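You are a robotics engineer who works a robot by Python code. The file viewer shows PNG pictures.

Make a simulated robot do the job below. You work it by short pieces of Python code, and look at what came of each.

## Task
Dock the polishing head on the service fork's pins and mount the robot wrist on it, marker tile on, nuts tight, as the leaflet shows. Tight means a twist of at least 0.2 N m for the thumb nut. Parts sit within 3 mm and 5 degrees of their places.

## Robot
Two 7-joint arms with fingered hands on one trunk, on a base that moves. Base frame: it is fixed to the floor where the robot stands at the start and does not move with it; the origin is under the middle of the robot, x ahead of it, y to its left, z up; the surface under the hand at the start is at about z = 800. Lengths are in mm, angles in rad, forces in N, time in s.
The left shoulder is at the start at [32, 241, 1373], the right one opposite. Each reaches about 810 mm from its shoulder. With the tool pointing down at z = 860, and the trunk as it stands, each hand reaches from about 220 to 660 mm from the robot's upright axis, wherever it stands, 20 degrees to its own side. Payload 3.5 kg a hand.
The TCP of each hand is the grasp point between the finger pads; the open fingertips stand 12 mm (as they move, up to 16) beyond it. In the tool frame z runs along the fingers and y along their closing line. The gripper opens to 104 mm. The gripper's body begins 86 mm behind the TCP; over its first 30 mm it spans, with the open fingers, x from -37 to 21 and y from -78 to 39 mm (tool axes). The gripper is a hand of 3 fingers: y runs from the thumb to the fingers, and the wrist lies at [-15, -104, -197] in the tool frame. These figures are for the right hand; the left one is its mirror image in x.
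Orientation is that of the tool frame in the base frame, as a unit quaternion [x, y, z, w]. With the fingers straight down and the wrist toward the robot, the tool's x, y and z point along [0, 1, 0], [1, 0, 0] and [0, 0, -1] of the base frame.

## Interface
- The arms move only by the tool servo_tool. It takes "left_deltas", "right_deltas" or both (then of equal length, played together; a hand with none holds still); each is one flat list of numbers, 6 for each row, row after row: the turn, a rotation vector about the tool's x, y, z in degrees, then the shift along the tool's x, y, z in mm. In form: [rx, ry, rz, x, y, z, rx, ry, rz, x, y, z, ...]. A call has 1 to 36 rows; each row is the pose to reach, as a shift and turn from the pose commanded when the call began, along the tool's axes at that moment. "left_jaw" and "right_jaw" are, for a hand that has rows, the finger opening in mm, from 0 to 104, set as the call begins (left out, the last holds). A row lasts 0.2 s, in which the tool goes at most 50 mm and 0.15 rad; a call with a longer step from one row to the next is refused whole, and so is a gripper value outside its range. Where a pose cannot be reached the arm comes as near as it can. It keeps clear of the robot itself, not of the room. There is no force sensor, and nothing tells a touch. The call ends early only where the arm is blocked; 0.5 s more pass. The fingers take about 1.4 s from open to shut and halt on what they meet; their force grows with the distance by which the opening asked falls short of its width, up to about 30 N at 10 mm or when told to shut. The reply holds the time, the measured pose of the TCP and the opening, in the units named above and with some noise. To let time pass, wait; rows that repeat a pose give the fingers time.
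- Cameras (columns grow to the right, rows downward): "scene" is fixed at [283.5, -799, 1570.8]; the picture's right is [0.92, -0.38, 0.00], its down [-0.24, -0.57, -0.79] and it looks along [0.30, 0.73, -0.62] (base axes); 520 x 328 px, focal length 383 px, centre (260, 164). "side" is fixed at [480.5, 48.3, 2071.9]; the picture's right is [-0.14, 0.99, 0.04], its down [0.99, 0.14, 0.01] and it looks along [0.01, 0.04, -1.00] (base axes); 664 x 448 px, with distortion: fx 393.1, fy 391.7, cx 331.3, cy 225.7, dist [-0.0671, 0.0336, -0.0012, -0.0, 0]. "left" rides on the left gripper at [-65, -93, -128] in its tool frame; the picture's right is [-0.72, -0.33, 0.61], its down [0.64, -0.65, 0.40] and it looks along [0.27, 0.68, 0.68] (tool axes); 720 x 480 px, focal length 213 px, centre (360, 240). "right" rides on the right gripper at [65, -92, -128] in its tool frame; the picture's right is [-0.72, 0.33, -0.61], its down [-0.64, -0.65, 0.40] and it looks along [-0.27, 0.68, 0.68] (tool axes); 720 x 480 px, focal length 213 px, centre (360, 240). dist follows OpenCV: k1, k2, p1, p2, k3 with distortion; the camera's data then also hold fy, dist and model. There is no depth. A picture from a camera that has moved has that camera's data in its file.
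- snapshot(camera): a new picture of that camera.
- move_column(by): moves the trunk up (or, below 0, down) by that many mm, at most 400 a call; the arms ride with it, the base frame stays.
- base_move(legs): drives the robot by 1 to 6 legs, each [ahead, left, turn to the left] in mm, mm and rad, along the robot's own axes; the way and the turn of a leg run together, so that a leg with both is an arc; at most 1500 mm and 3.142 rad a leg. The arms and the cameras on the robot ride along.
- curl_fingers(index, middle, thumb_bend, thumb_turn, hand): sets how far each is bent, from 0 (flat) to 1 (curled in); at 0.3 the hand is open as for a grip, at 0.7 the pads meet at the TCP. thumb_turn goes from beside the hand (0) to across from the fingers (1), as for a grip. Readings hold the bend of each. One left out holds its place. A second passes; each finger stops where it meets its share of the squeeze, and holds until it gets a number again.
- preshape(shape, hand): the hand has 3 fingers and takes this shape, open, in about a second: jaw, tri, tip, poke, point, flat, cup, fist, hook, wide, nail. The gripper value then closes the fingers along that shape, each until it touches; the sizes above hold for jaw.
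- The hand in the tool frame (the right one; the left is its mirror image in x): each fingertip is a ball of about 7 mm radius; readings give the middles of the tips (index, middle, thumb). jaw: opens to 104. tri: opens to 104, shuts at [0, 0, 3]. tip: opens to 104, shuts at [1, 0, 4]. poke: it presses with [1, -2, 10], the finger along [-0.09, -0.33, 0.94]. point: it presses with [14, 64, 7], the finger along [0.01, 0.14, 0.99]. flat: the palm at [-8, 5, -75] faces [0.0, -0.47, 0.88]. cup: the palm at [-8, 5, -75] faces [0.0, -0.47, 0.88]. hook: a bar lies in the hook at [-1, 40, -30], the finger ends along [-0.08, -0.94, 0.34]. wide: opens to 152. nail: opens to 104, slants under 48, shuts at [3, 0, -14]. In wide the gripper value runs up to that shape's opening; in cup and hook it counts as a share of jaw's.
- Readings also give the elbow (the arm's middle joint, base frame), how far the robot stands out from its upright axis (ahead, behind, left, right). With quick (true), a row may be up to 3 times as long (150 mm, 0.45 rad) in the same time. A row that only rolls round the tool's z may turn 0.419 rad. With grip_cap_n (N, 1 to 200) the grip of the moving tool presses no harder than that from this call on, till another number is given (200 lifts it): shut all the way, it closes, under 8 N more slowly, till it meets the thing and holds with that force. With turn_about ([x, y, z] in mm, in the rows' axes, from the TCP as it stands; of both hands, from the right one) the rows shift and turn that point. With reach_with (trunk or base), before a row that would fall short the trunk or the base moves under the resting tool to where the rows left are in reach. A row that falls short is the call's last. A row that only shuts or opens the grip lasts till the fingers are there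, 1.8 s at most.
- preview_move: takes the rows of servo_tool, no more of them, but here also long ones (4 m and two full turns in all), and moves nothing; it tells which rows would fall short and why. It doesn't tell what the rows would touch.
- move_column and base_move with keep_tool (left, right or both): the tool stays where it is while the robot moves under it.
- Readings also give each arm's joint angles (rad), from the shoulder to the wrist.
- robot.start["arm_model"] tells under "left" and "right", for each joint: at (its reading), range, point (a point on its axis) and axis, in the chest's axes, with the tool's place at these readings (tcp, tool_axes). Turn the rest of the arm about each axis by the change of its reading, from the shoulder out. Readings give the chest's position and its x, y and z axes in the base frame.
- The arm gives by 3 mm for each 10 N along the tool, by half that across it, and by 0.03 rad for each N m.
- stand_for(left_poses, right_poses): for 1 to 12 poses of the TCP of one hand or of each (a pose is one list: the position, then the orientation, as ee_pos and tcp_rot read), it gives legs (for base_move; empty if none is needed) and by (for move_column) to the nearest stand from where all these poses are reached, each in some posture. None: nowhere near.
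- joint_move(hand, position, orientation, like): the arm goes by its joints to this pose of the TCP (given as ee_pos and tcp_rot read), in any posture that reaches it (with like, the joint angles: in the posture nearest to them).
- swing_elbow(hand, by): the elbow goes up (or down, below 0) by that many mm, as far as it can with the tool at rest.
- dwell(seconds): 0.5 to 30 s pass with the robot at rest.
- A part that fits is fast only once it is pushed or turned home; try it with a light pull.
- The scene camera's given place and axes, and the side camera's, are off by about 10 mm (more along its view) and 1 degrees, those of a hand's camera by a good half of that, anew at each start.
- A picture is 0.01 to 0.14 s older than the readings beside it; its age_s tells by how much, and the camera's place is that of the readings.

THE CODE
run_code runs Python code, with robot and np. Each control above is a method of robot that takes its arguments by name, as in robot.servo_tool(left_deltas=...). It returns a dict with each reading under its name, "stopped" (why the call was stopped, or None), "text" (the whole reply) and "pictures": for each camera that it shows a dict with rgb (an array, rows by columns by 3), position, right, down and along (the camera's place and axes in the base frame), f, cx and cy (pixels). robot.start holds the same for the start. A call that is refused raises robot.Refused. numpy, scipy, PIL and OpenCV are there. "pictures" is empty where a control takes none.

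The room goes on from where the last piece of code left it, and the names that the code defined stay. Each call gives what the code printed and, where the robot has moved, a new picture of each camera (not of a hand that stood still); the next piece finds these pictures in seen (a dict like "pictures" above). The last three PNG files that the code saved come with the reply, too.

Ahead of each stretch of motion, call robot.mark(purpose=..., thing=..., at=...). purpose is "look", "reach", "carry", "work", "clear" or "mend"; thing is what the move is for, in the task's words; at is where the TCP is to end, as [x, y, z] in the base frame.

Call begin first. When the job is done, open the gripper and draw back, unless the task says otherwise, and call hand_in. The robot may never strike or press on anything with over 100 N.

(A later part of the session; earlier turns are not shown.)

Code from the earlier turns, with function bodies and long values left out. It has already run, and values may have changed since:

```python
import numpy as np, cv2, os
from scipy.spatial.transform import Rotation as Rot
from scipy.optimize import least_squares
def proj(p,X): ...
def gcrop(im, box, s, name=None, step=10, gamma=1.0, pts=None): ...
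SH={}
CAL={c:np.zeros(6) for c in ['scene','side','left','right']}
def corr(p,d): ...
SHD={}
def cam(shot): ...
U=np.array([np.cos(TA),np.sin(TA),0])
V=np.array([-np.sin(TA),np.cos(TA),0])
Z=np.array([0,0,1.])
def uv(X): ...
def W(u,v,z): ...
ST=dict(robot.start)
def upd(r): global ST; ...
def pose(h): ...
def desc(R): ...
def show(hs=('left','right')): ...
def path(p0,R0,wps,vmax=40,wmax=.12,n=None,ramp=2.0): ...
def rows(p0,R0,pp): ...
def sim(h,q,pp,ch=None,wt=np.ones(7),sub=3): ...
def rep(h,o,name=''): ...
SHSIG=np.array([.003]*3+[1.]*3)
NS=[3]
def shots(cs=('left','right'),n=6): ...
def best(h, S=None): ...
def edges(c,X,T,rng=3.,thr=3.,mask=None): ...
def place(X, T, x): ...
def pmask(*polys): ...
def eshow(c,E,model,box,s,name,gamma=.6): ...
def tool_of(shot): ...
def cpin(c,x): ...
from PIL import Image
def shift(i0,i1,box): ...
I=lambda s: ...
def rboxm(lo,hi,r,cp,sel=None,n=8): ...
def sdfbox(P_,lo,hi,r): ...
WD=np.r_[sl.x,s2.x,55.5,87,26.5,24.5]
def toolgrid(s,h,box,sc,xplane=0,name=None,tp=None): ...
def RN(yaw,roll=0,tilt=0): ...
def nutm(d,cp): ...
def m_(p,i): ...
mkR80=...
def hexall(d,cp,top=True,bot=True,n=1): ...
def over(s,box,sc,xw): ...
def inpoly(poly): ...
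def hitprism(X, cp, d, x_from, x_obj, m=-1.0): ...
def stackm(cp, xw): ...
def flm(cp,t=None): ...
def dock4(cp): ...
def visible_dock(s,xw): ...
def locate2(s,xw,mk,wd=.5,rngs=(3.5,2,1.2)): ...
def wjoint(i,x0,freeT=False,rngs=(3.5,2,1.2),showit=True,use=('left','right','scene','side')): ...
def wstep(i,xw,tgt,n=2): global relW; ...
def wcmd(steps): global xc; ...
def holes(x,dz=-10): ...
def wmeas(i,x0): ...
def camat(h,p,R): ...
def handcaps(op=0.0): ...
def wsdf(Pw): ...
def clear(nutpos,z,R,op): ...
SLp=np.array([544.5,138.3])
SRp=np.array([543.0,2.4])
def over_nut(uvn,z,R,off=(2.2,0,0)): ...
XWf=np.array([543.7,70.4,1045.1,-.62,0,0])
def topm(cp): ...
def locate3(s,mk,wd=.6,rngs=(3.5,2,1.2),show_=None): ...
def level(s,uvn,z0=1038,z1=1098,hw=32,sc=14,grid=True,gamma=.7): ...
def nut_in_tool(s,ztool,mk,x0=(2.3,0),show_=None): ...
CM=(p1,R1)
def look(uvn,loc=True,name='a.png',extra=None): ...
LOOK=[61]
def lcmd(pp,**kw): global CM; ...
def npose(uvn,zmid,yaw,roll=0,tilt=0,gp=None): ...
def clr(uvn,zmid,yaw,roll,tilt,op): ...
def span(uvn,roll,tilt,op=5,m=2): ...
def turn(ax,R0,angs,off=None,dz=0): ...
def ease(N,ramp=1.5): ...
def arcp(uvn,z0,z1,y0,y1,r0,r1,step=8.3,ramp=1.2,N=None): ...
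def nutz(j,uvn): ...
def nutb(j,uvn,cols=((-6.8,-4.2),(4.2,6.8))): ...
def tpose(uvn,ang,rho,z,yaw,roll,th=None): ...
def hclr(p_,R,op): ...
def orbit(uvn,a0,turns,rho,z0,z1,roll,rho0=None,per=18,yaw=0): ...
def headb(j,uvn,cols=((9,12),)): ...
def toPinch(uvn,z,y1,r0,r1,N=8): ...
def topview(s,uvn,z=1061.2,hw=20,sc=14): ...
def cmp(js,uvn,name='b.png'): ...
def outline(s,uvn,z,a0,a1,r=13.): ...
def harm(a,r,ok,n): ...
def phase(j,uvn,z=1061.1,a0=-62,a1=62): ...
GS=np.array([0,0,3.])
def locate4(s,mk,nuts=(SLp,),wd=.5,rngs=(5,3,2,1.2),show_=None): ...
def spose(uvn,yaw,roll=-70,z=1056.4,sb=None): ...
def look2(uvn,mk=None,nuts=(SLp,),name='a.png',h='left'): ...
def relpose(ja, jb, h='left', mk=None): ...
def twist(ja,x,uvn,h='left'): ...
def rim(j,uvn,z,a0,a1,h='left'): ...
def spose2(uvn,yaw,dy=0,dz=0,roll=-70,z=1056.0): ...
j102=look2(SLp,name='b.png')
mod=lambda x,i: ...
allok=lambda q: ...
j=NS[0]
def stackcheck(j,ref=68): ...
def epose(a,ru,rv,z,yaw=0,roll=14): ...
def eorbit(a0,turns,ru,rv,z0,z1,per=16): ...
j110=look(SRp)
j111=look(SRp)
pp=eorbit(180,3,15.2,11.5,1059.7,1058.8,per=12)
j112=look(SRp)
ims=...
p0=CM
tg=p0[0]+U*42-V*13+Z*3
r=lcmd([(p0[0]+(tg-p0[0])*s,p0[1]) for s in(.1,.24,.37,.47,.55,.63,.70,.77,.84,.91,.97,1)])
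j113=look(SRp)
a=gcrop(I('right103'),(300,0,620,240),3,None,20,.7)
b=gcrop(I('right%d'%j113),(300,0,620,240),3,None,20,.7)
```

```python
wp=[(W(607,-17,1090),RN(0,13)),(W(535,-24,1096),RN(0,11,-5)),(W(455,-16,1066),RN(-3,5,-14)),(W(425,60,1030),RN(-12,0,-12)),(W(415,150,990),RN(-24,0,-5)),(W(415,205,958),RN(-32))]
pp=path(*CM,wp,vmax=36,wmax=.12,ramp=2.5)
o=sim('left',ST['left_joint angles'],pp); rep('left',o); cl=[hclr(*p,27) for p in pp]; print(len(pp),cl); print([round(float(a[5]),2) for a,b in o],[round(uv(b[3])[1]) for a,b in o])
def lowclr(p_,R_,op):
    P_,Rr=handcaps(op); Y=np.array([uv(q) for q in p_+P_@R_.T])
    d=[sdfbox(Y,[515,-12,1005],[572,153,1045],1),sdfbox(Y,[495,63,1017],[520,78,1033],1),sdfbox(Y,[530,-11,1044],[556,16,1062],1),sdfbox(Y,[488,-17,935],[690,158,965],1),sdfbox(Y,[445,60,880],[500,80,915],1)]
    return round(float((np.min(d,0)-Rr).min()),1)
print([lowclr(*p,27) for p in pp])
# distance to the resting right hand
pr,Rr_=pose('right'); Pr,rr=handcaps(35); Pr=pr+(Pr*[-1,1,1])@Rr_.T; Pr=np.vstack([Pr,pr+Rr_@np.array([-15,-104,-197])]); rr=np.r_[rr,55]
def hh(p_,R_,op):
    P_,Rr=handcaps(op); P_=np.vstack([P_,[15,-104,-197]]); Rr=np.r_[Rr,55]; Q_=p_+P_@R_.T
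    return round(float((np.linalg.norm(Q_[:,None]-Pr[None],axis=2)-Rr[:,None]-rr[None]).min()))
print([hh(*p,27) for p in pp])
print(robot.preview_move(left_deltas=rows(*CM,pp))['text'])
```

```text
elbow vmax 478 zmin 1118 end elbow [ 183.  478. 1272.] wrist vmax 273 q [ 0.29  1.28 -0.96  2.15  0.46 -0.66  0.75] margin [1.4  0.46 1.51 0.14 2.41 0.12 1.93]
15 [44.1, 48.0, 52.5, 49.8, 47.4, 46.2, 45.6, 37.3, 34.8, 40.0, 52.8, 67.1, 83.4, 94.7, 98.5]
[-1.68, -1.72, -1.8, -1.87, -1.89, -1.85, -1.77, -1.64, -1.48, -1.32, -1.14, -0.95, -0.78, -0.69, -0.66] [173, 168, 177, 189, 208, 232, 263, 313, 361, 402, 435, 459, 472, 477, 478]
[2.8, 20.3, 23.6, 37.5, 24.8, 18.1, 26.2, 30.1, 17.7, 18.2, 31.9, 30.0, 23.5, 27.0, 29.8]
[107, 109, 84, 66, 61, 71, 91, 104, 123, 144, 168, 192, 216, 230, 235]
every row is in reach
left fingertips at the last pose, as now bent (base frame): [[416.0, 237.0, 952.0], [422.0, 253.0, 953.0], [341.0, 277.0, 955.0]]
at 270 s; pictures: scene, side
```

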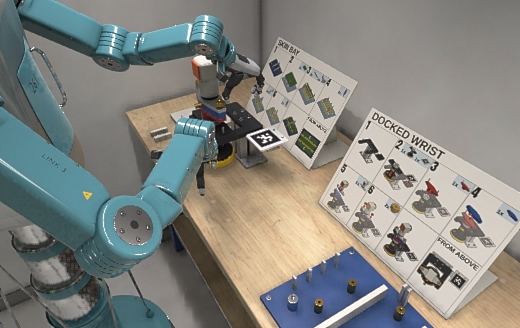

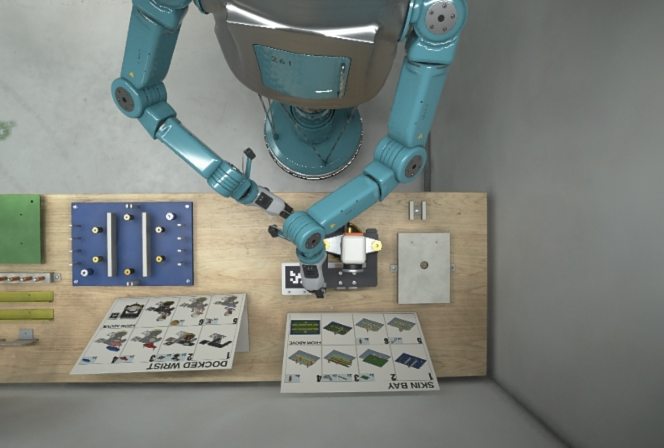

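```python
wp=[(W(608,-18,1090),RN(0,13)),(W(535,-24,1096),RN(0,11,-5)),(W(455,-16,1066),RN(-2,5,-14)),(W(424,60,1030),RN(-8,0,-12)),(W(412,145,990),RN(-14,0,-6)),(W(412,200,958),RN(-17))]
pp=path(*CM,wp,vmax=34,wmax=.12,ramp=2.5)
o=sim('left',ST['left_joint angles'],pp); rep('left',o); print([lowclr(*p,27) for p in pp],min(hclr(*p,27) for p in pp),min(hh(*p,27) for p in pp))
assert max(uv(b[3])[1] for a,b in o)<465
robot.mark(purpose='clear',thing='second thumb nut: left hand away',at=[float(x) for x in pp[-1][0]])
r=lcmd(pp); show()
j=NS[0]; shots(('left','right'),6); j114=j; print(stackcheck(j,ref=103))
```

```text
elbow vmax 469 zmin 1117 end elbow [ 177.  469. 1248.] wrist vmax 245 q [ 0.19  1.2  -0.88  2.22  0.24 -0.9   1.07] margin [1.34 0.46 1.51 0.13 2.59 0.11 1.86]
[2.8, 19.3, 23.6, 33.5, 27.5, 18.7, 25.2, 28.4, 26.9, 18.1, 24.0, 36.5, 30.7, 27.2, 26.9, 28.8] 36.3 61
Traceback (most recent call last):
  File "code198", line 4, in <module>
    assert max(uv(b[3])[1] for a,b in o)<465
           ^^^^^^^^^^^^^^^^^^^^^^^^^^^^^^^^^
AssertionError
at 270 s; pictures: none, as the robot has not moved
```

```python
wp=[(W(608,-18,1090),RN(0,13)),(W(535,-24,1096),RN(0,11,-5)),(W(455,-16,1066),RN(-2,5,-14)),(W(424,60,1030),RN(-5,0,-12)),(W(414,140,988),RN(-8,0,-6)),(W(414,192,950),RN(-9))]
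pp=path(*CM,wp,vmax=34,wmax=.12,ramp=2.5)
o=sim('left',ST['left_joint angles'],pp); rep('left',o); print([lowclr(*p,27) for p in pp],min(hclr(*p,27) for p in pp),min(hh(*p,27) for p in pp))
assert max(uv(b[3])[1] for a,b in o)<470
robot.mark(purpose='clear',thing='second thumb nut: left hand away',at=[float(x) for x in pp[-1][0]])
r=lcmd(pp); show()
j=NS[0]; shots(('left','right'),6); j114=j; print(stackcheck(j,ref=103))
```

```text
elbow vmax 455 zmin 1116 end elbow [ 176.  455. 1222.] wrist vmax 223 q [ 0.16  1.1  -0.86  2.22  0.16 -1.05  1.17] margin [1.31 0.46 1.51 0.14 2.59 0.11 1.81]
[2.8, 19.2, 23.6, 33.2, 27.7, 19.0, 24.5, 28.4, 27.3, 18.3, 21.9, 34.5, 27.5, 21.5, 21.5, 23.1] 36.1 61
left uvz [414.87 189.2  949.3 ] yaw,tilt,roll [-8.65 -0.24 -0.24] w 62.7 elbow [ 179.55  455.55 1223.9 ] q [0.18, 1.094, -0.88, 2.204, 0.152, -1.047, 1.187]
right uvz [ 429.73 -134.72  946.2 ] yaw,tilt,roll [54.93  0.03  0.11] w 84.1 elbow [ 183.78 -424.71 1162.9 ] q [0.653, 0.538, -1.101, 1.731, 0.866, -0.935, -0.131]
t 273.3 base [45.5, -23.5, -0.001] chest [52.0, -24.2, 1375.7] [0.9995, 0.0013, -0.0317]
shots 114
{'neck': [0.15, 0.3], 'blue': [0.11, 0.2], 'head': [0.01, 0.05], 'fork': [0.09, 0.03], 'tray': [0.09, 0.73]}
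at 273 s; pictures: scene, left, side
```

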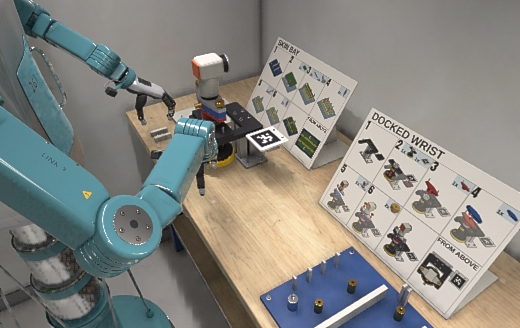

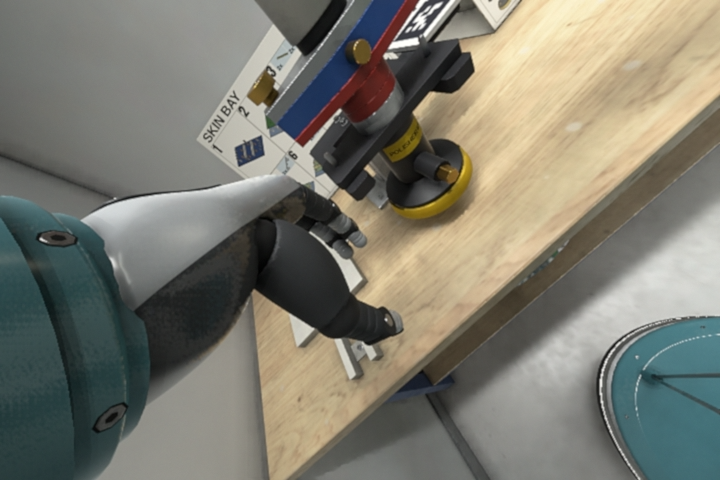

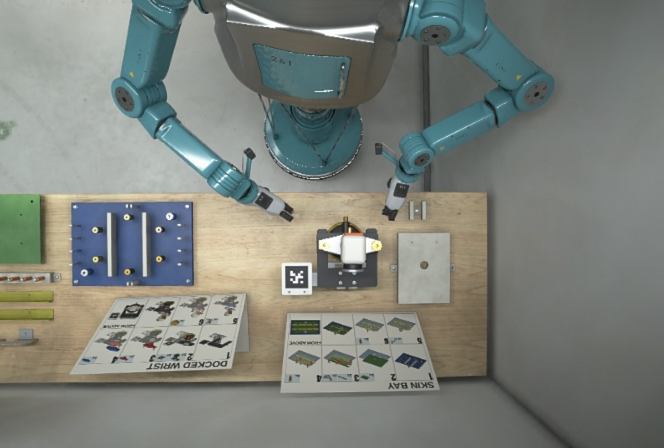

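```python
prev=LOOK[-1]; s='right114'; SH[s]=('right',{**SH['right%d'%prev][1],'rgb':SH[s][1]['rgb']}); SH[s][1].pop('sm',None); SHD[s]=SHD['right%d'%prev].copy(); locate3(s,mkR80,rngs=(3,2,1.2))
print(nutb(114,SRp),nutb(114,SLp))
Image.fromarray(np.hstack([level(s,SLp,z0=1036,z1=1070,hw=22,sc=16),level(s,SRp,z0=1036,z1=1070,hw=22,sc=16)])).save('a.png')
pr,Rr_=tool_of(s); print(uv(pr),desc(Rr_)); CR=best('right'); print(uv(CR[0]),desc(CR[1]))
def rclr(p_,R_,op):
    P_,Rr=handcaps(op); Q_=p_+(P_*[-1,1,1])@R_.T; return round(float((wsdf(Q_)-Rr).min()),1)
pg,Rg_=npose(SRp,1056,-8,70,gp=GS); preR=(pg-Rg_[:,2]*42+Z*8,Rg_); print(uv(preR[0]))
wp=[(W(455,-115,1010),RN(38,20)),(W(505,-70,1068),RN(10,52)),preR]
ppR=path(*CR,wp,vmax=36,wmax=.125,ramp=2)
o=sim('right',ST['right_joint angles'],ppR); q1=rep('right',o); print(len(ppR),[rclr(*p,45) for p in ppR]); print([uv(b[3]).round().tolist() for a,b in o][::3])
st_=[npose(SRp,1056,y,70,gp=GS) for y in range(-8,-75,-6)]; o=sim('right',q1,st_); rep('right',o); print([rclr(*p,10) for p in st_]); print([(uv(b[3]).round().tolist(),round(float(a[5]),2)) for a,b in o][::2])
print(robot.preview_move(right_deltas=rows(*CR,ppR+st_))['text'])
```

```text
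locate right114 [ 0.21 -0.18 -0.17] [ 2.52 -1.99  4.33] n 271 med 0.31
[1044.63, 1044.64] [1044.49, 1044.67]
[ 433.79 -133.24  944.22] [55.38  0.01  0.07]
[ 429.94 -135.55  945.68] [55.02 -0.03  0.05]
[ 537.11  -39.47 1079.39]
 elbow vmax -333 zmin 1104 end elbow [ 156. -333. 1104.] wrist vmax -214 q [ 0.39  0.2  -0.62  1.59  0.9  -0.55  0.82] margin [1.55 0.6  1.48 0.78 1.7  0.96 2.18]
16 [132.9, 128.0, 122.0, 116.5, 111.5, 107.1, 103.6, 99.2, 95.5, 92.6, 90.5, 89.3, 87.5, 84.8, 83.6, 80.5]
[[186.0, -426.0, 1162.0], [201.0, -419.0, 1168.0], [205.0, -408.0, 1165.0], [195.0, -394.0, 1149.0], [175.0, -366.0, 1124.0], [156.0, -333.0, 1104.0]]
 elbow vmax 5 zmin 1085 end elbow [ 107.    5. 1276.] wrist vmax 49 q [ 0.14 -1.28  0.69  1.21 -0.47  0.54  0.57] margin [ 0.96 -0.88  1.88  0.91  2.01  1.46  1.97]
[35.4, 32.6, 29.8, 27.0, 24.1, 21.4, 18.7, 16.1, 13.8, 11.5, 8.8, 5.3]
[([164.0, -302.0, 1103.0], -0.47), ([118.0, -243.0, 1085.0], -0.5), ([80.0, -168.0, 1094.0], -0.46), ([56.0, -91.0, 1133.0], -0.29), ([61.0, -23.0, 1205.0], 0.01), ([94.0, 5.0, 1268.0], 0.39)]
every row is in reach
right fingertips at the last pose, as now bent (base frame): [[560.0, 35.0, 1062.0], [554.0, 33.0, 1046.0], [517.0, 125.0, 1057.0]]
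at 273 s; pictures: scene, side, a.png
```

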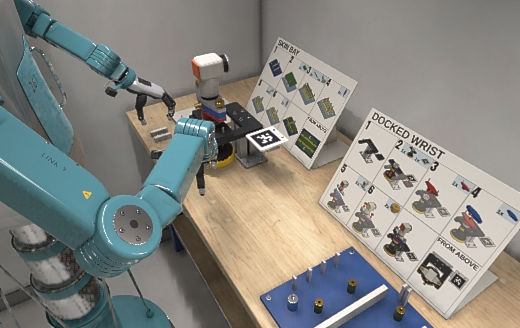

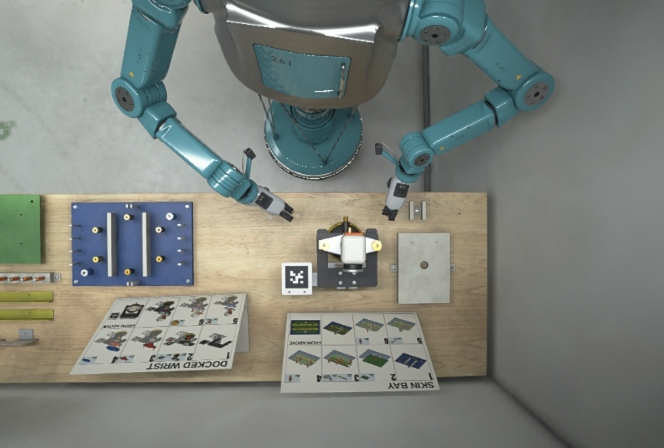

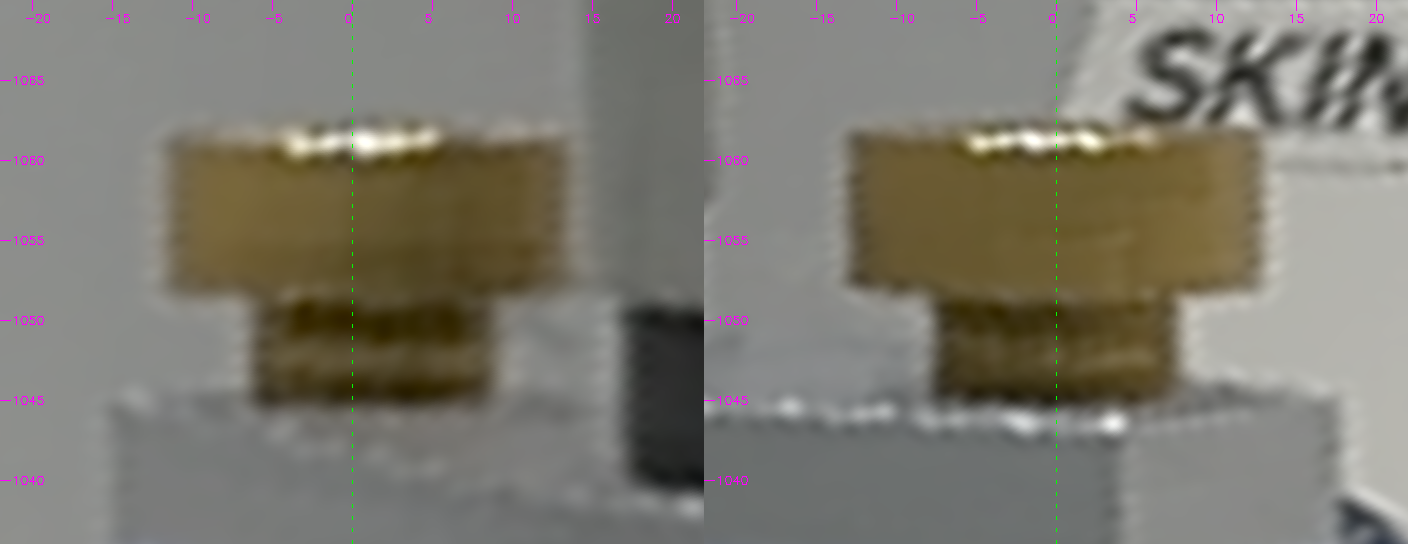

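```python
pg,Rg_=npose(SRp,1056,16,70,gp=GS); preR=(pg-Rg_[:,2]*46+Z*8,Rg_); print(uv(preR[0]))
CR=((CR[0]+pr)/2,CR[1])
wp=[(W(470,-118,1015),RN(44,22)),(W(528,-78,1066),RN(27,52)),preR]
ppR=path(*CR,wp,vmax=36,wmax=.125,ramp=2)
o=sim('right',ST['right_joint angles'],ppR); q1=rep('right',o); print(len(ppR),[rclr(*p,45) for p in ppR])
def rlow(p_,R_,op):
    P_,Rr=handcaps(op); Y=np.array([uv(q) for q in p_+(P_*[-1,1,1])@R_.T])
    d=[sdfbox(Y,[515,-12,1005],[572,153,1045],1),sdfbox(Y,[530,-11,1044],[556,16,1062],1),sdfbox(Y,[488,-17,935],[690,158,965],1),sdfbox(Y,[580,-115,935],[700,-15,962],1)]
    return round(float((np.min(d,0)-Rr).min()),1)
print([rlow(*p,35) for p in ppR])
st_=[npose(SRp,1056,y,70,gp=GS) for y in range(16,-41,-7)]; o=sim('right',q1,st_); rep('right',o); print([rclr(*p,10) for p in st_])
tx=robot.preview_move(right_deltas=rows(*CR,ppR+st_))['text']; print(tx)
assert tx.startswith('every') and min(rlow(*p,35) for p in ppR)>12
def rcmd(pp,**kw):
    global CR
    r=upd(robot.servo_tool(right_deltas=rows(*CR,pp),**kw)); CR=pp[-1]; return r
robot.mark(purpose='reach',thing='second thumb nut, from the side',at=[float(x) for x in preR[0]])
r=rcmd(ppR); r=upd(robot.preshape(shape='tip',hand='right')); show(['right']); print(ST['right_fingertips'])
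j115=NS[0]; shots(('left','right'),6)
Image.fromarray(gcrop(I('right%d'%j115),(80,180,440,480),4,None,20,.7)).save('a.png')
```

```text
[ 555.69  -41.86 1080.76]
 elbow vmax -328 zmin 1158 end elbow [ 239. -328. 1158.] wrist vmax -230 q [ 0.73  0.15 -0.64  1.05  1.7  -0.89  0.02] margin [1.82 0.55 1.47 0.8  1.16 0.93 2.87]
14 [130.8, 125.3, 118.4, 112.0, 106.2, 101.3, 96.8, 92.0, 88.2, 85.2, 79.3, 72.9, 69.1, 67.0]
[63.6, 60.2, 62.9, 59.6, 54.5, 51.0, 47.3, 42.5, 36.6, 33.7, 34.9, 34.8, 36.5, 37.4]
 elbow vmax -124 zmin 1085 end elbow [  63. -124. 1112.] wrist vmax -79 q [-0.05 -0.49 -0.3   1.59 -0.27 -0.37  1.12] margin [ 1.11 -0.09  1.79  0.91  1.19  1.19  1.88]
[27.9, 31.0, 34.0, 36.7, 33.5, 30.3, 27.0, 23.7, 20.5]
every row is in reach
right fingertips at the last pose, as now bent (base frame): [[578.0, 54.0, 1063.0], [575.0, 49.0, 1047.0], [493.0, 104.0, 1057.0]]
right uvz [ 553.8   -42.29 1082.  ] yaw,tilt,roll [16.23 -0.03 69.78] w 95.7 elbow [ 236.22 -327.46 1158.7 ] q [0.716, 0.145, -0.627, 1.065, 1.679, -0.901, 0.031]
t 277.3 base [45.5, -23.5, -0.001] chest [52.0, -24.3, 1375.7] [0.9995, 0.0013, -0.0317]
[[-0.4, 57.3, 3.0], [-9.5, -3.0, -44.2], [-0.1, -59.0, 2.5]]
shots 115
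at 278 s; pictures: scene, right, side, a.png
```

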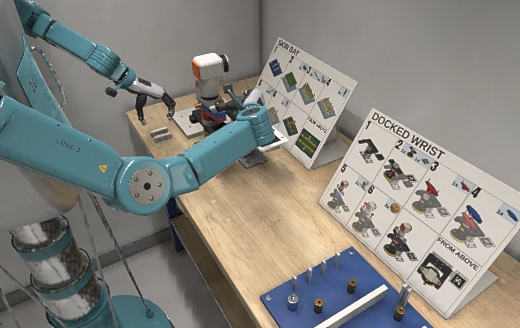

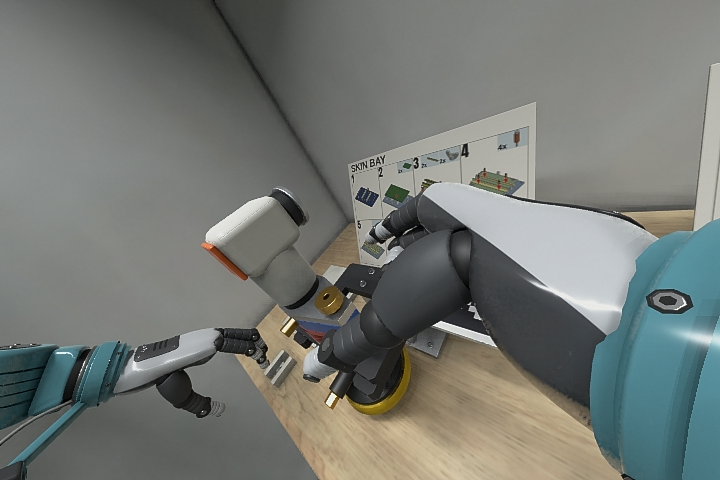

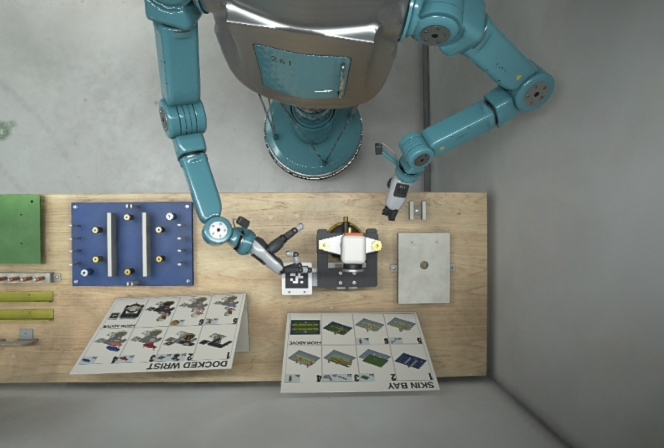

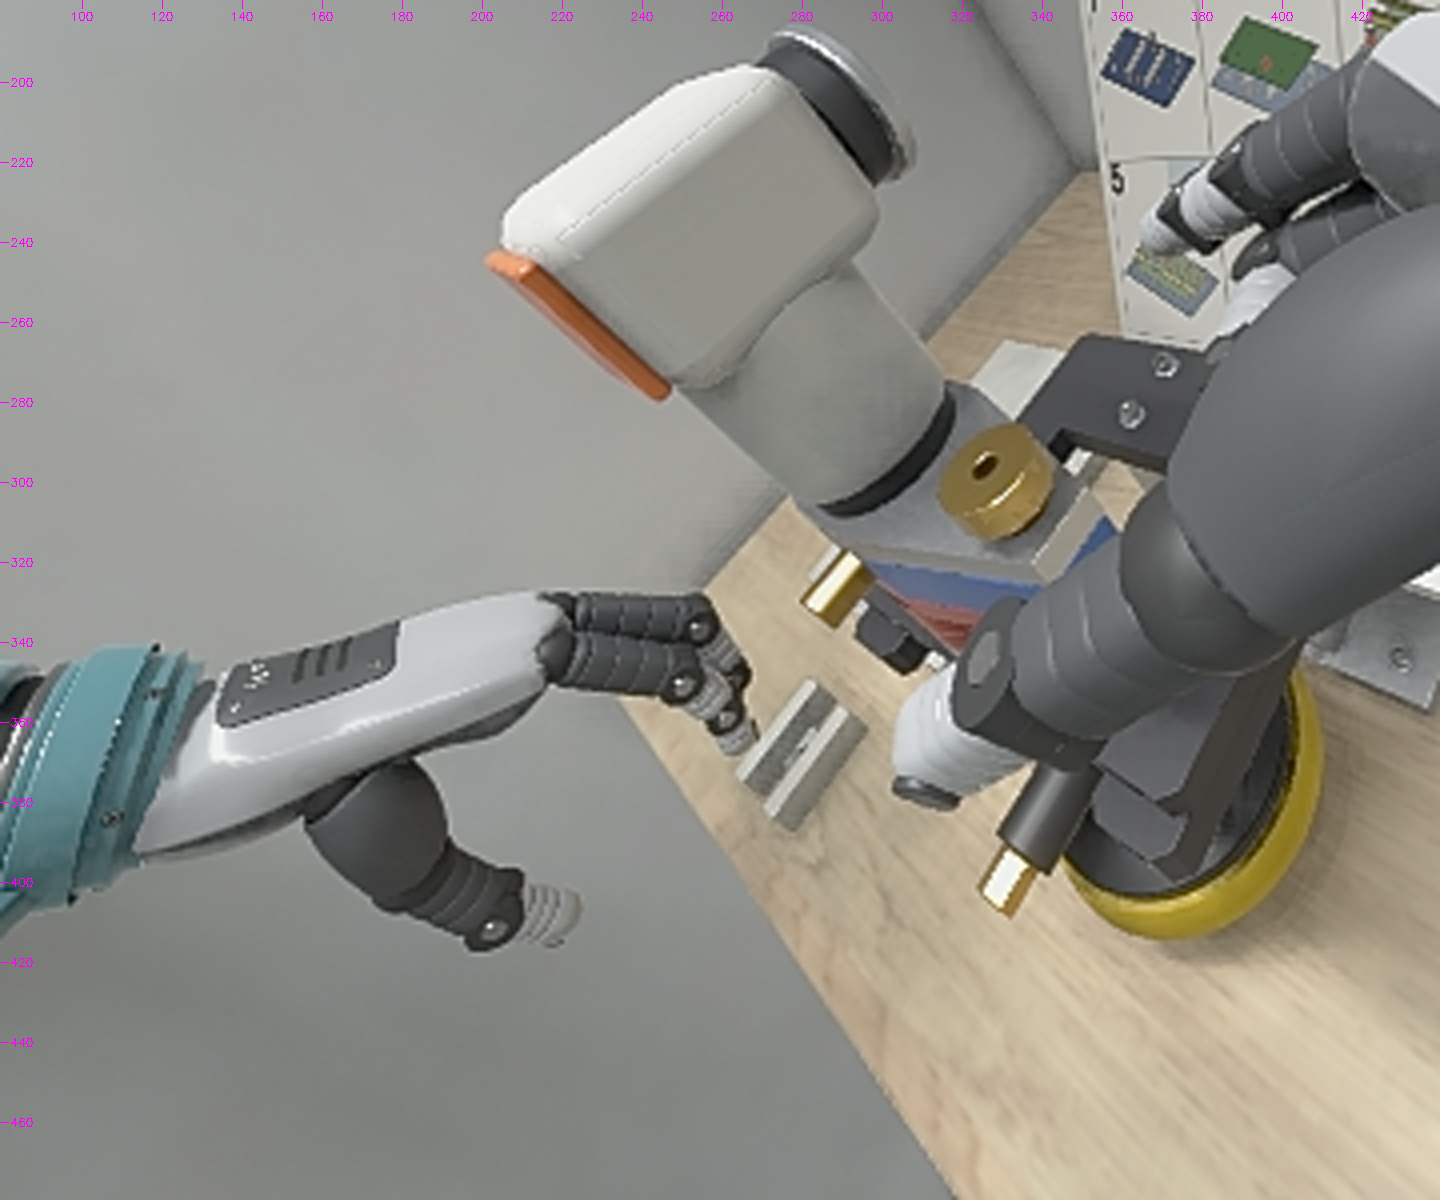

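```python
def mirror(poly): return [(719-x,y) for x,y in poly]
mkSR=pmask(mirror([(0,160),(300,160),(362,225),(345,268),(368,305),(400,318),(422,350),(420,384),(395,384),(340,352),(250,310),(150,330),(150,479),(0,479)]))
def locate5(s,mk,wd=.5,rngs=(6,4,2.5,1.2),show_=None):
    c,p=SH[s]; cp=cpin(cam(s),XWf)
    Xs,Ts=topm(cp); keep=np.ones(len(Xs),bool); Yw=np.array([uv(q) for q in place(Xs,Ts,XWf)[0]]); Cw=uv(cam(s)['position'])
    for n_ in(SLp,SRp):
        keep&=np.hypot(*(Yw[:,:2]-n_).T)>9
        keep&=~np.array([(np.hypot(*((y+np.linspace(0,.35,30)[:,None]*(Cw-y))[:,:2]-n_).T)<14)[((y+np.linspace(0,.35,30)[:,None]*(Cw-y))[:,2]<1062)&((y+np.linspace(0,.35,30)[:,None]*(Cw-y))[:,2]>1046)].any() for y in Yw])
    Xb,Tb=rboxm([WD[0],-WD[2],WD[3]],[WD[1],WD[2],WD[4]],WD[5],cp,None)[0]
    x=np.r_[SRp,1061.3,0,0,0]; Xn,Tn=place(*nutm([12.86,10,2.67],cpin(cam(s),x)),x)
    L_=[place(Xs[keep],Ts[keep],XWf),(Xn,Tn)]; Xb,Tb=place(Xb,Tb,XWf)
    Xd,Td=visible_dock(s,XWf); X=np.vstack([l[0] for l in L_]+[Xb,Xd]); T=np.vstack([l[1] for l in L_]+[Tb,Td]); w=np.r_[np.ones(len(X)-len(Xd)-len(Xb)),np.full(len(Xb)+len(Xd),wd)]
    d=SHD.get(s,np.zeros(6)).copy()
    for rng in rngs:
        cc=corr(p,CAL[c]+d); e,n,ok=edges(cc,X,T,rng,3.,mk)
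        f=lambda d:np.concatenate([(((proj(corr(p,CAL[c]+d),X)-e)*n).sum(1)*w)[ok]/.5,np.repeat(d/SHSIG,4)/2])
        sl=least_squares(f,d,loss='soft_l1',x_scale=SHSIG); d=sl.x
    SHD[s]=d; print('locate',s,np.degrees(d[:3]),d[3:],'n',ok.sum(),'med',round(np.median(np.abs(sl.fun))*.5,2))
    if show_: eshow(cam(s),(e,n,ok),(X,T),*show_)
locate5('right115',mkSR,show_=((190,170,440,430),5,'a.png'))
pt,Rt=tool_of('right115'); print(uv(pt),desc(Rt),'cmd',uv(CR[0]),'nut in tool',Rt.T@(W(*SRp,1056.3)-pt),'cmd',CR[1].T@(W(*SRp,1056.3)-CR[0]))
def tipdraw(s,tips,box,sc=8):
    pt,Rt=tool_of(s); c=cam(s); P_=[]
    for t in tips:
        ce=pt+Rt@np.array(t); d=ce-c['position']; d/=np.linalg.norm(d); e1=np.cross(d,Z); e1/=np.linalg.norm(e1); e2=np.cross(d,e1)
        P_+=[ce+7*(np.cos(a)*e1+np.sin(a)*e2) for a in np.linspace(0,2*np.pi,16,endpoint=False)]
    return gcrop(c['rgb'],box,sc,None,20,.7,pts=proj(c,np.array(P_)))
a=tipdraw('right115',[[0,57.6,3],[0,-59,2.5]],(290,215,400,395),6); b=tipdraw('left79',[[0,57,3],[0,-59,2.5]],(320,215,430,395),6)
Image.fromarray(np.hstack([a,b[:,::-1]])).save('b.png')
```

```text
locate right115 [ 0.17 -0.62  0.22] [1.11 1.69 2.24] n 236 med 0.25
[ 553.89  -41.7  1080.52] [16.6  -0.11 70.35] cmd [ 555.69  -41.86 1080.76] nut in tool [-7.57  2.03 50.88] cmd [-7.24 -0.   51.63]
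at 278 s; pictures: a.png, b.png
```

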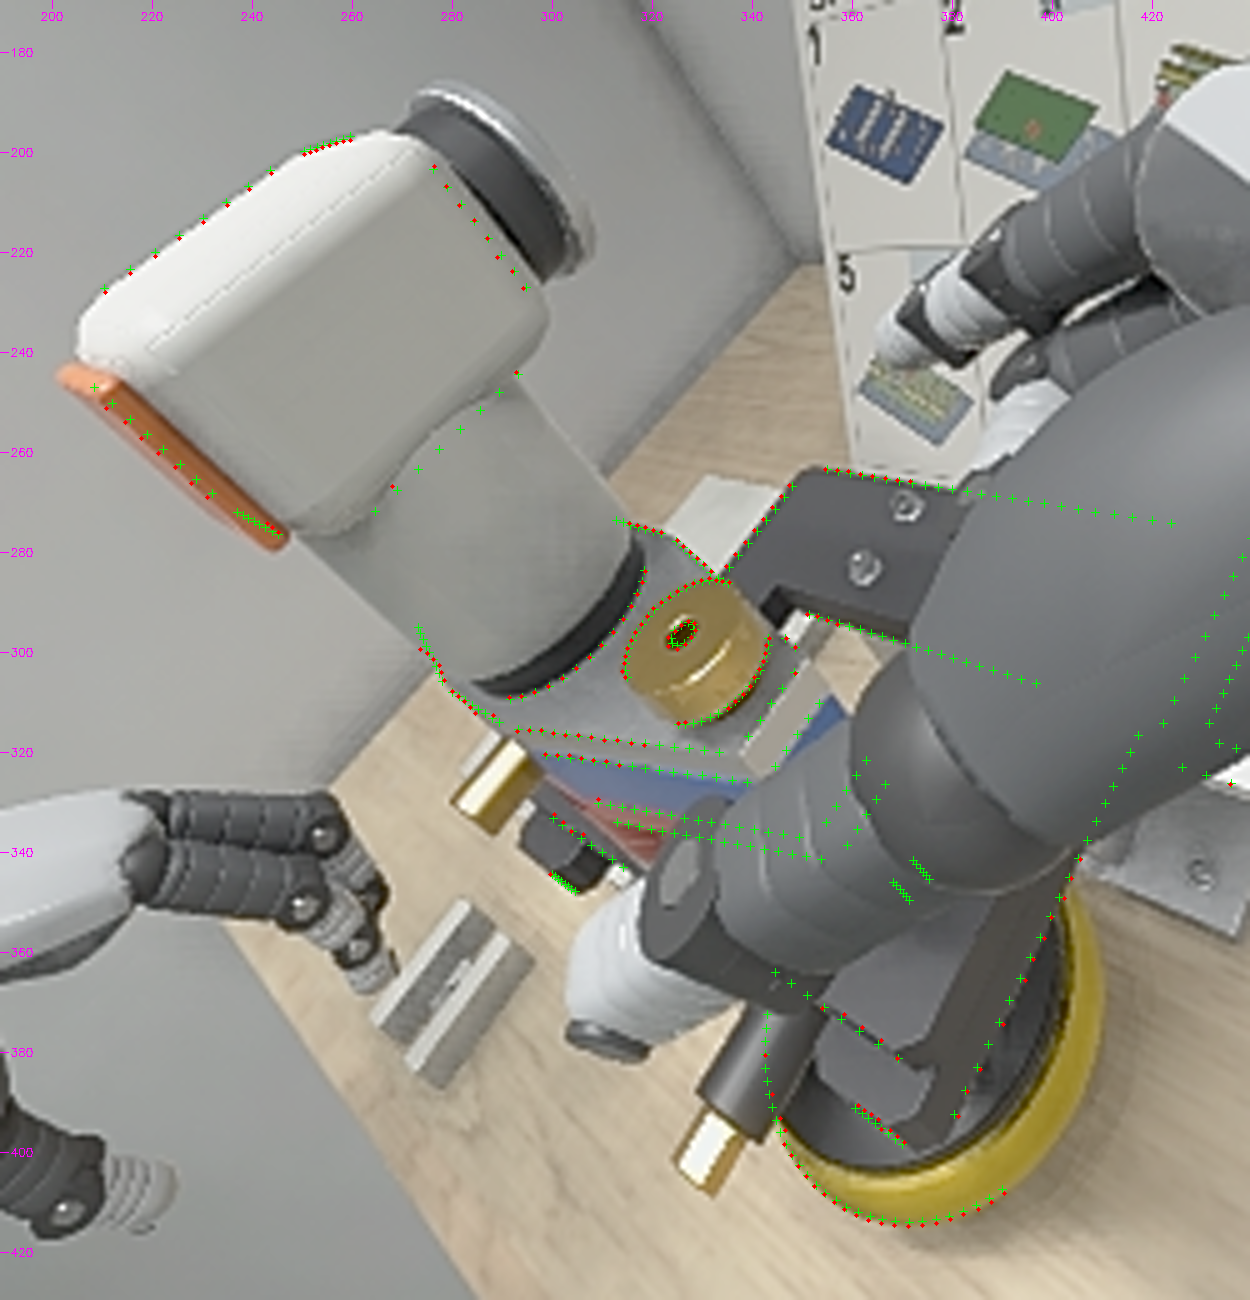

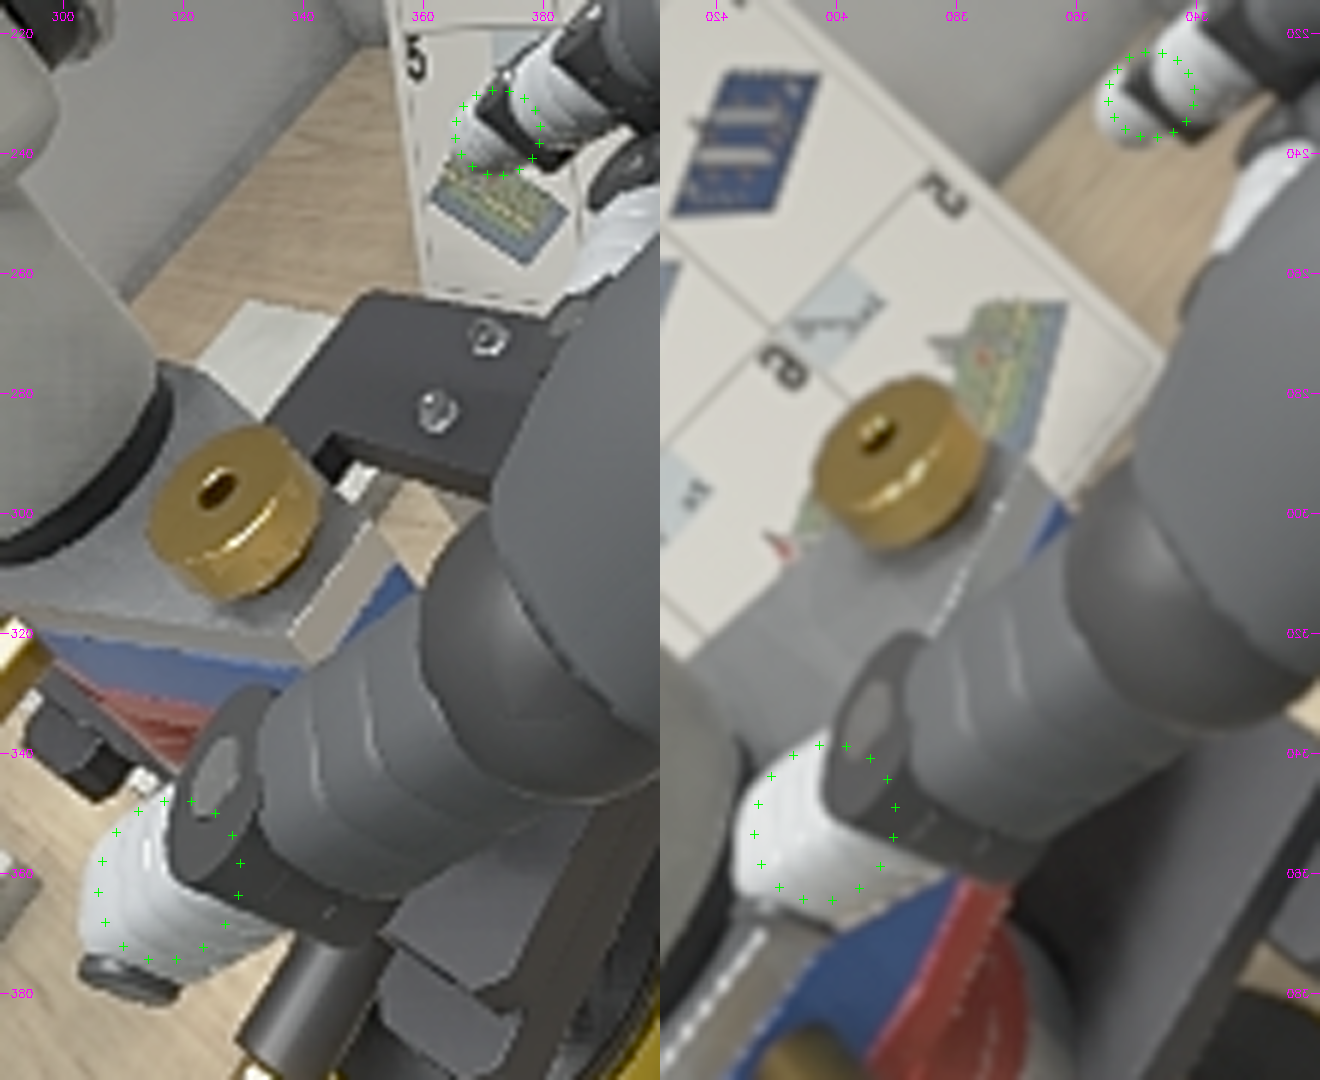

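```python
SBR=np.array([1.7,-.2,.4])
def rpose(yaw,dz=0,z=1056.3): return npose(SRp+SBR[:2],z+SBR[2],yaw,70,gp=GS+np.array([0,0,dz]))
pg,Rg_=rpose(16,-.6)
robot.mark(purpose='reach',thing='second thumb nut, from the side',at=[float(x) for x in pg])
r=rcmd([(CR[0]+(pg-CR[0])*s,Rg_) for s in(.06,.2,.42,.66,.86,.97,1)],right_jaw=38)
mkSR2=pmask(mirror([(0,160),(300,160),(362,225),(372,268),(352,276),(356,296),(380,294),(398,304),(398,330),(370,340),(320,340),(250,310),(150,330),(150,479),(0,479)]))
RL=[115]
def lookR(name='a.png'):
    j=NS[0]; shots(('left','right'),6); s='right%d'%j
    SHD[s]=SHD['right%d'%RL[-1]].copy(); locate5(s,mkSR2,rngs=(4,2.5,1.2),show_=((170,150,440,430),4,'c.png')); RL.append(j); pt,Rt=tool_of(s)
    print('tool',uv(pt),desc(Rt),'d pos',uv(pt)-uv(CR[0]),'d rot',np.degrees(Rot.from_matrix(Rt@CR[1].T).as_rotvec()),'nut in tool',Rt.T@(W(*SRp,1056.3)-pt),'w',ST['right_gripper_width'],ST['right_fingertips'],'t',ST['time_s'])
    o={}
    for nm,bx in dict(nut1=(246,70,280,108),plates=(290,70,370,110),head=(390,140,470,215),fork=(330,150,375,200)).items():
        try: o[nm]=shift(I('left114'),I('left%d'%j),bx)[0].tolist()
        except Exception: o[nm]=None
    print(o)
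    Image.fromarray(gcrop(I(s),(305,240,395,330),10,None,20,.7)).save(name); return j
j116=lookR()
```

```text
shots 116
locate right116 [ 0.37 -0.78  0.15] [1.1  1.92 1.36] n 168 med 0.22
tool [ 543.51    0.69 1057.24] [16.61 -0.19 70.39] d pos [-1.82  0.66 -0.28] d rot [ 0.59 -0.35  0.61] nut in tool [-0.29 -0.01  1.99] w 38.3 [[0.2, 27.5, 4.0], [-9.8, -4.3, -46.9], [-0.1, -27.3, 2.4]] t 279.5
{'nut1': [0.25, -0.23], 'plates': [0.25, -0.37], 'head': [0.46, -0.3], 'fork': [0.33, -0.21]}
at 280 s; pictures: scene, right, side, c.png, a.png
```

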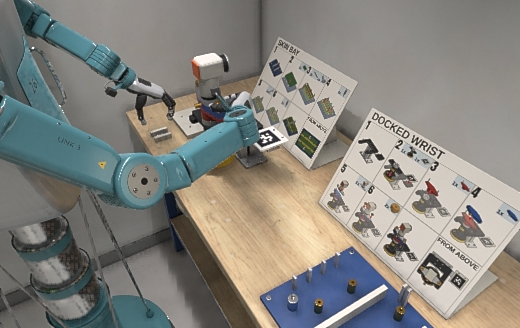

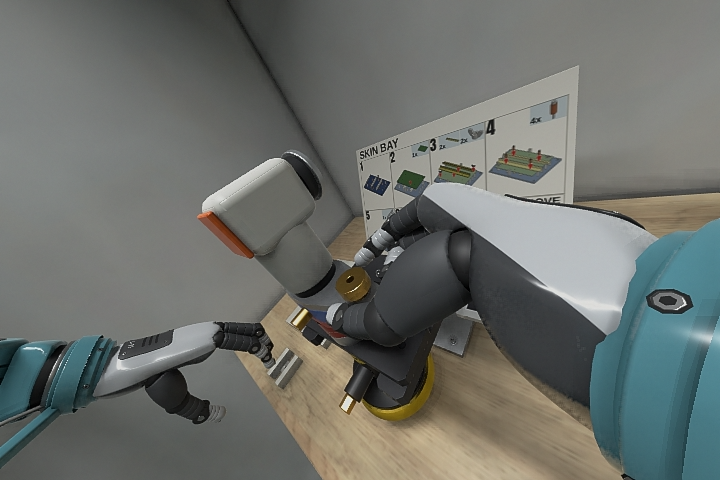

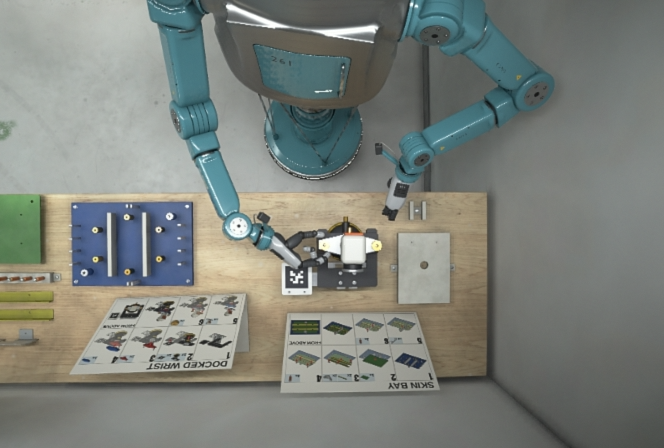

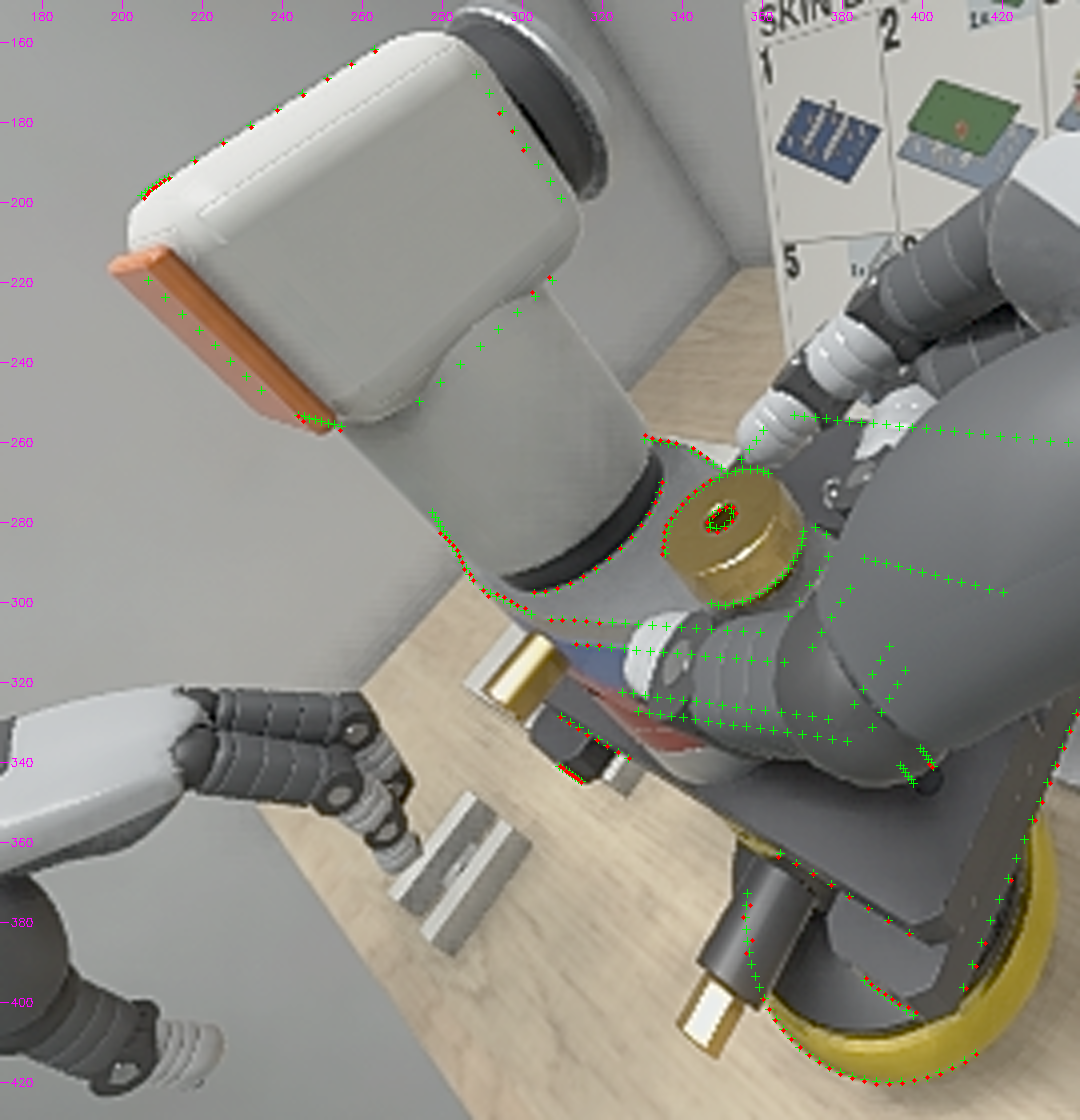

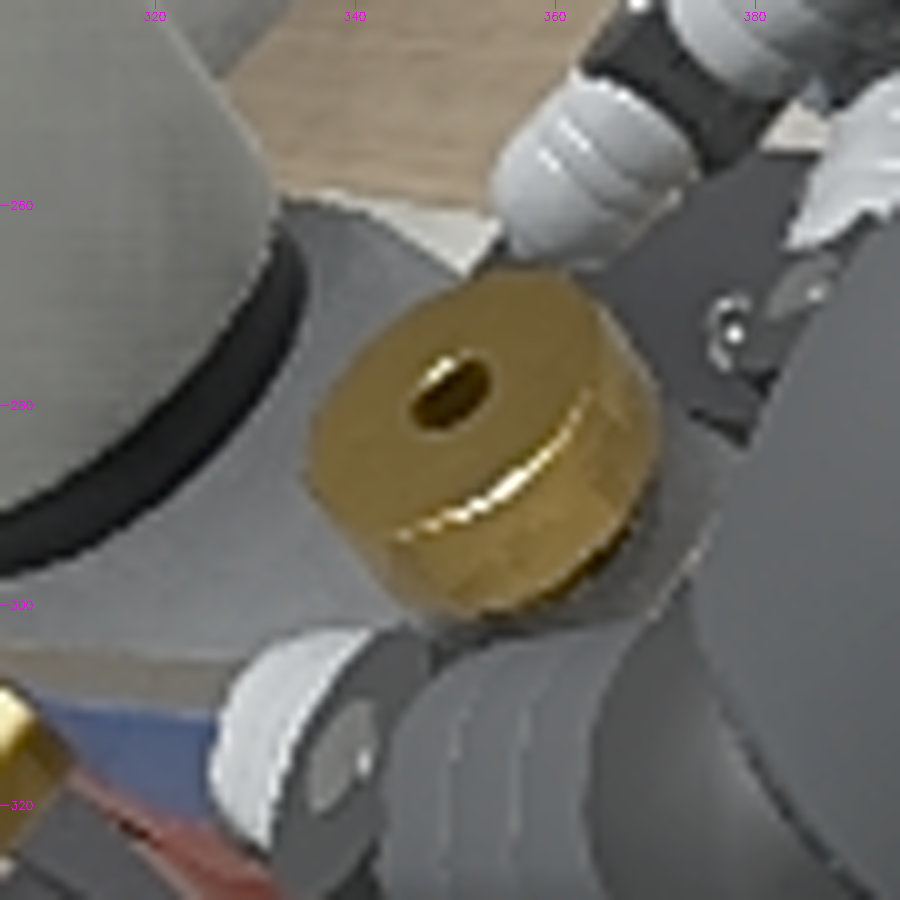

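```python
def phaseR(j,z=1061.3,a0=-40,a1=100):
    a,r,ok=outline('right%d'%j,SRp,z,a0,a1); return harm(a,r,ok,12)[:3]
print(phaseR(j116,a0=10,a1=150),phaseR(j116,1051.4,180,300))
robot.mark(purpose='work',thing='second thumb nut: tighten',at=[float(x) for x in rpose(-14)[0]])
r=rcmd([CR],right_jaw=0,grip_cap_n=200)
j117=lookR('b.png')
r=rcmd([rpose(16-30*s,-.6+.3*s) for s in ease(6,1.5)])
j118=lookR(); print(phaseR(j117,a0=40,a1=150),phaseR(j118,a0=10,a1=120)); show(['right'])
```

```text
(0.112, 23.8, 0.088) (0.125, 19.7, 0.046)
shots 117
locate right117 [ 0.48 -0.7   0.05] [0.9  1.61 1.72] n 167 med 0.19
tool [ 542.76    2.24 1057.19] [16.65 -0.21 70.39] d pos [-2.56  2.21 -0.33] d rot [ 0.61 -0.42  0.65] nut in tool [-0.81  0.27  0.38] w 17.2 [[0.0, 17.2, 3.9], [-8.5, -4.0, -53.4], [0.1, -17.3, 1.4]] t 281.1
{'nut1': [0.33, -0.42], 'plates': [0.3, -0.56], 'head': [0.5, -0.38], 'fork': [0.33, -0.33]}
shots 118
locate right118 [ 0.26 -1.03 -0.14] [2.78 1.13 0.17] n 232 med 0.24
tool [ 542.73    3.1  1057.8 ] [-12.93  -0.16  70.69] d pos [-1.36  3.36  0.18] d rot [ 0.64 -0.55  1.07] nut in tool [-1.63  0.41 -0.09] w 16.8 [[1.3, 16.7, 4.2], [-9.2, -2.6, -57.5], [0.0, -16.2, 2.2]] t 282.8
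{'nut1': [0.34, -0.92], 'plates': [0.65, -1.32], 'head': [0.72, -0.51], 'fork': [0.49, -0.49]}
(0.166, 25.0, 0.079) (0.185, 26.8, 0.052)
right uvz [ 541.09    2.32 1058.6 ] yaw,tilt,roll [-13.69  -0.03  69.93] w 16.8 elbow [ 141.4  -278.59 1090.4 ] q [0.319, 0.023, -0.592, 1.517, 0.588, -0.487, 0.935]
t 282.8 base [45.5, -23.5, -0.001] chest [52.7, -23.6, 1375.1] [0.9995, 0.0014, -0.0325]
at 283 s; pictures: scene, right, side, b.png, c.png, a.png
```

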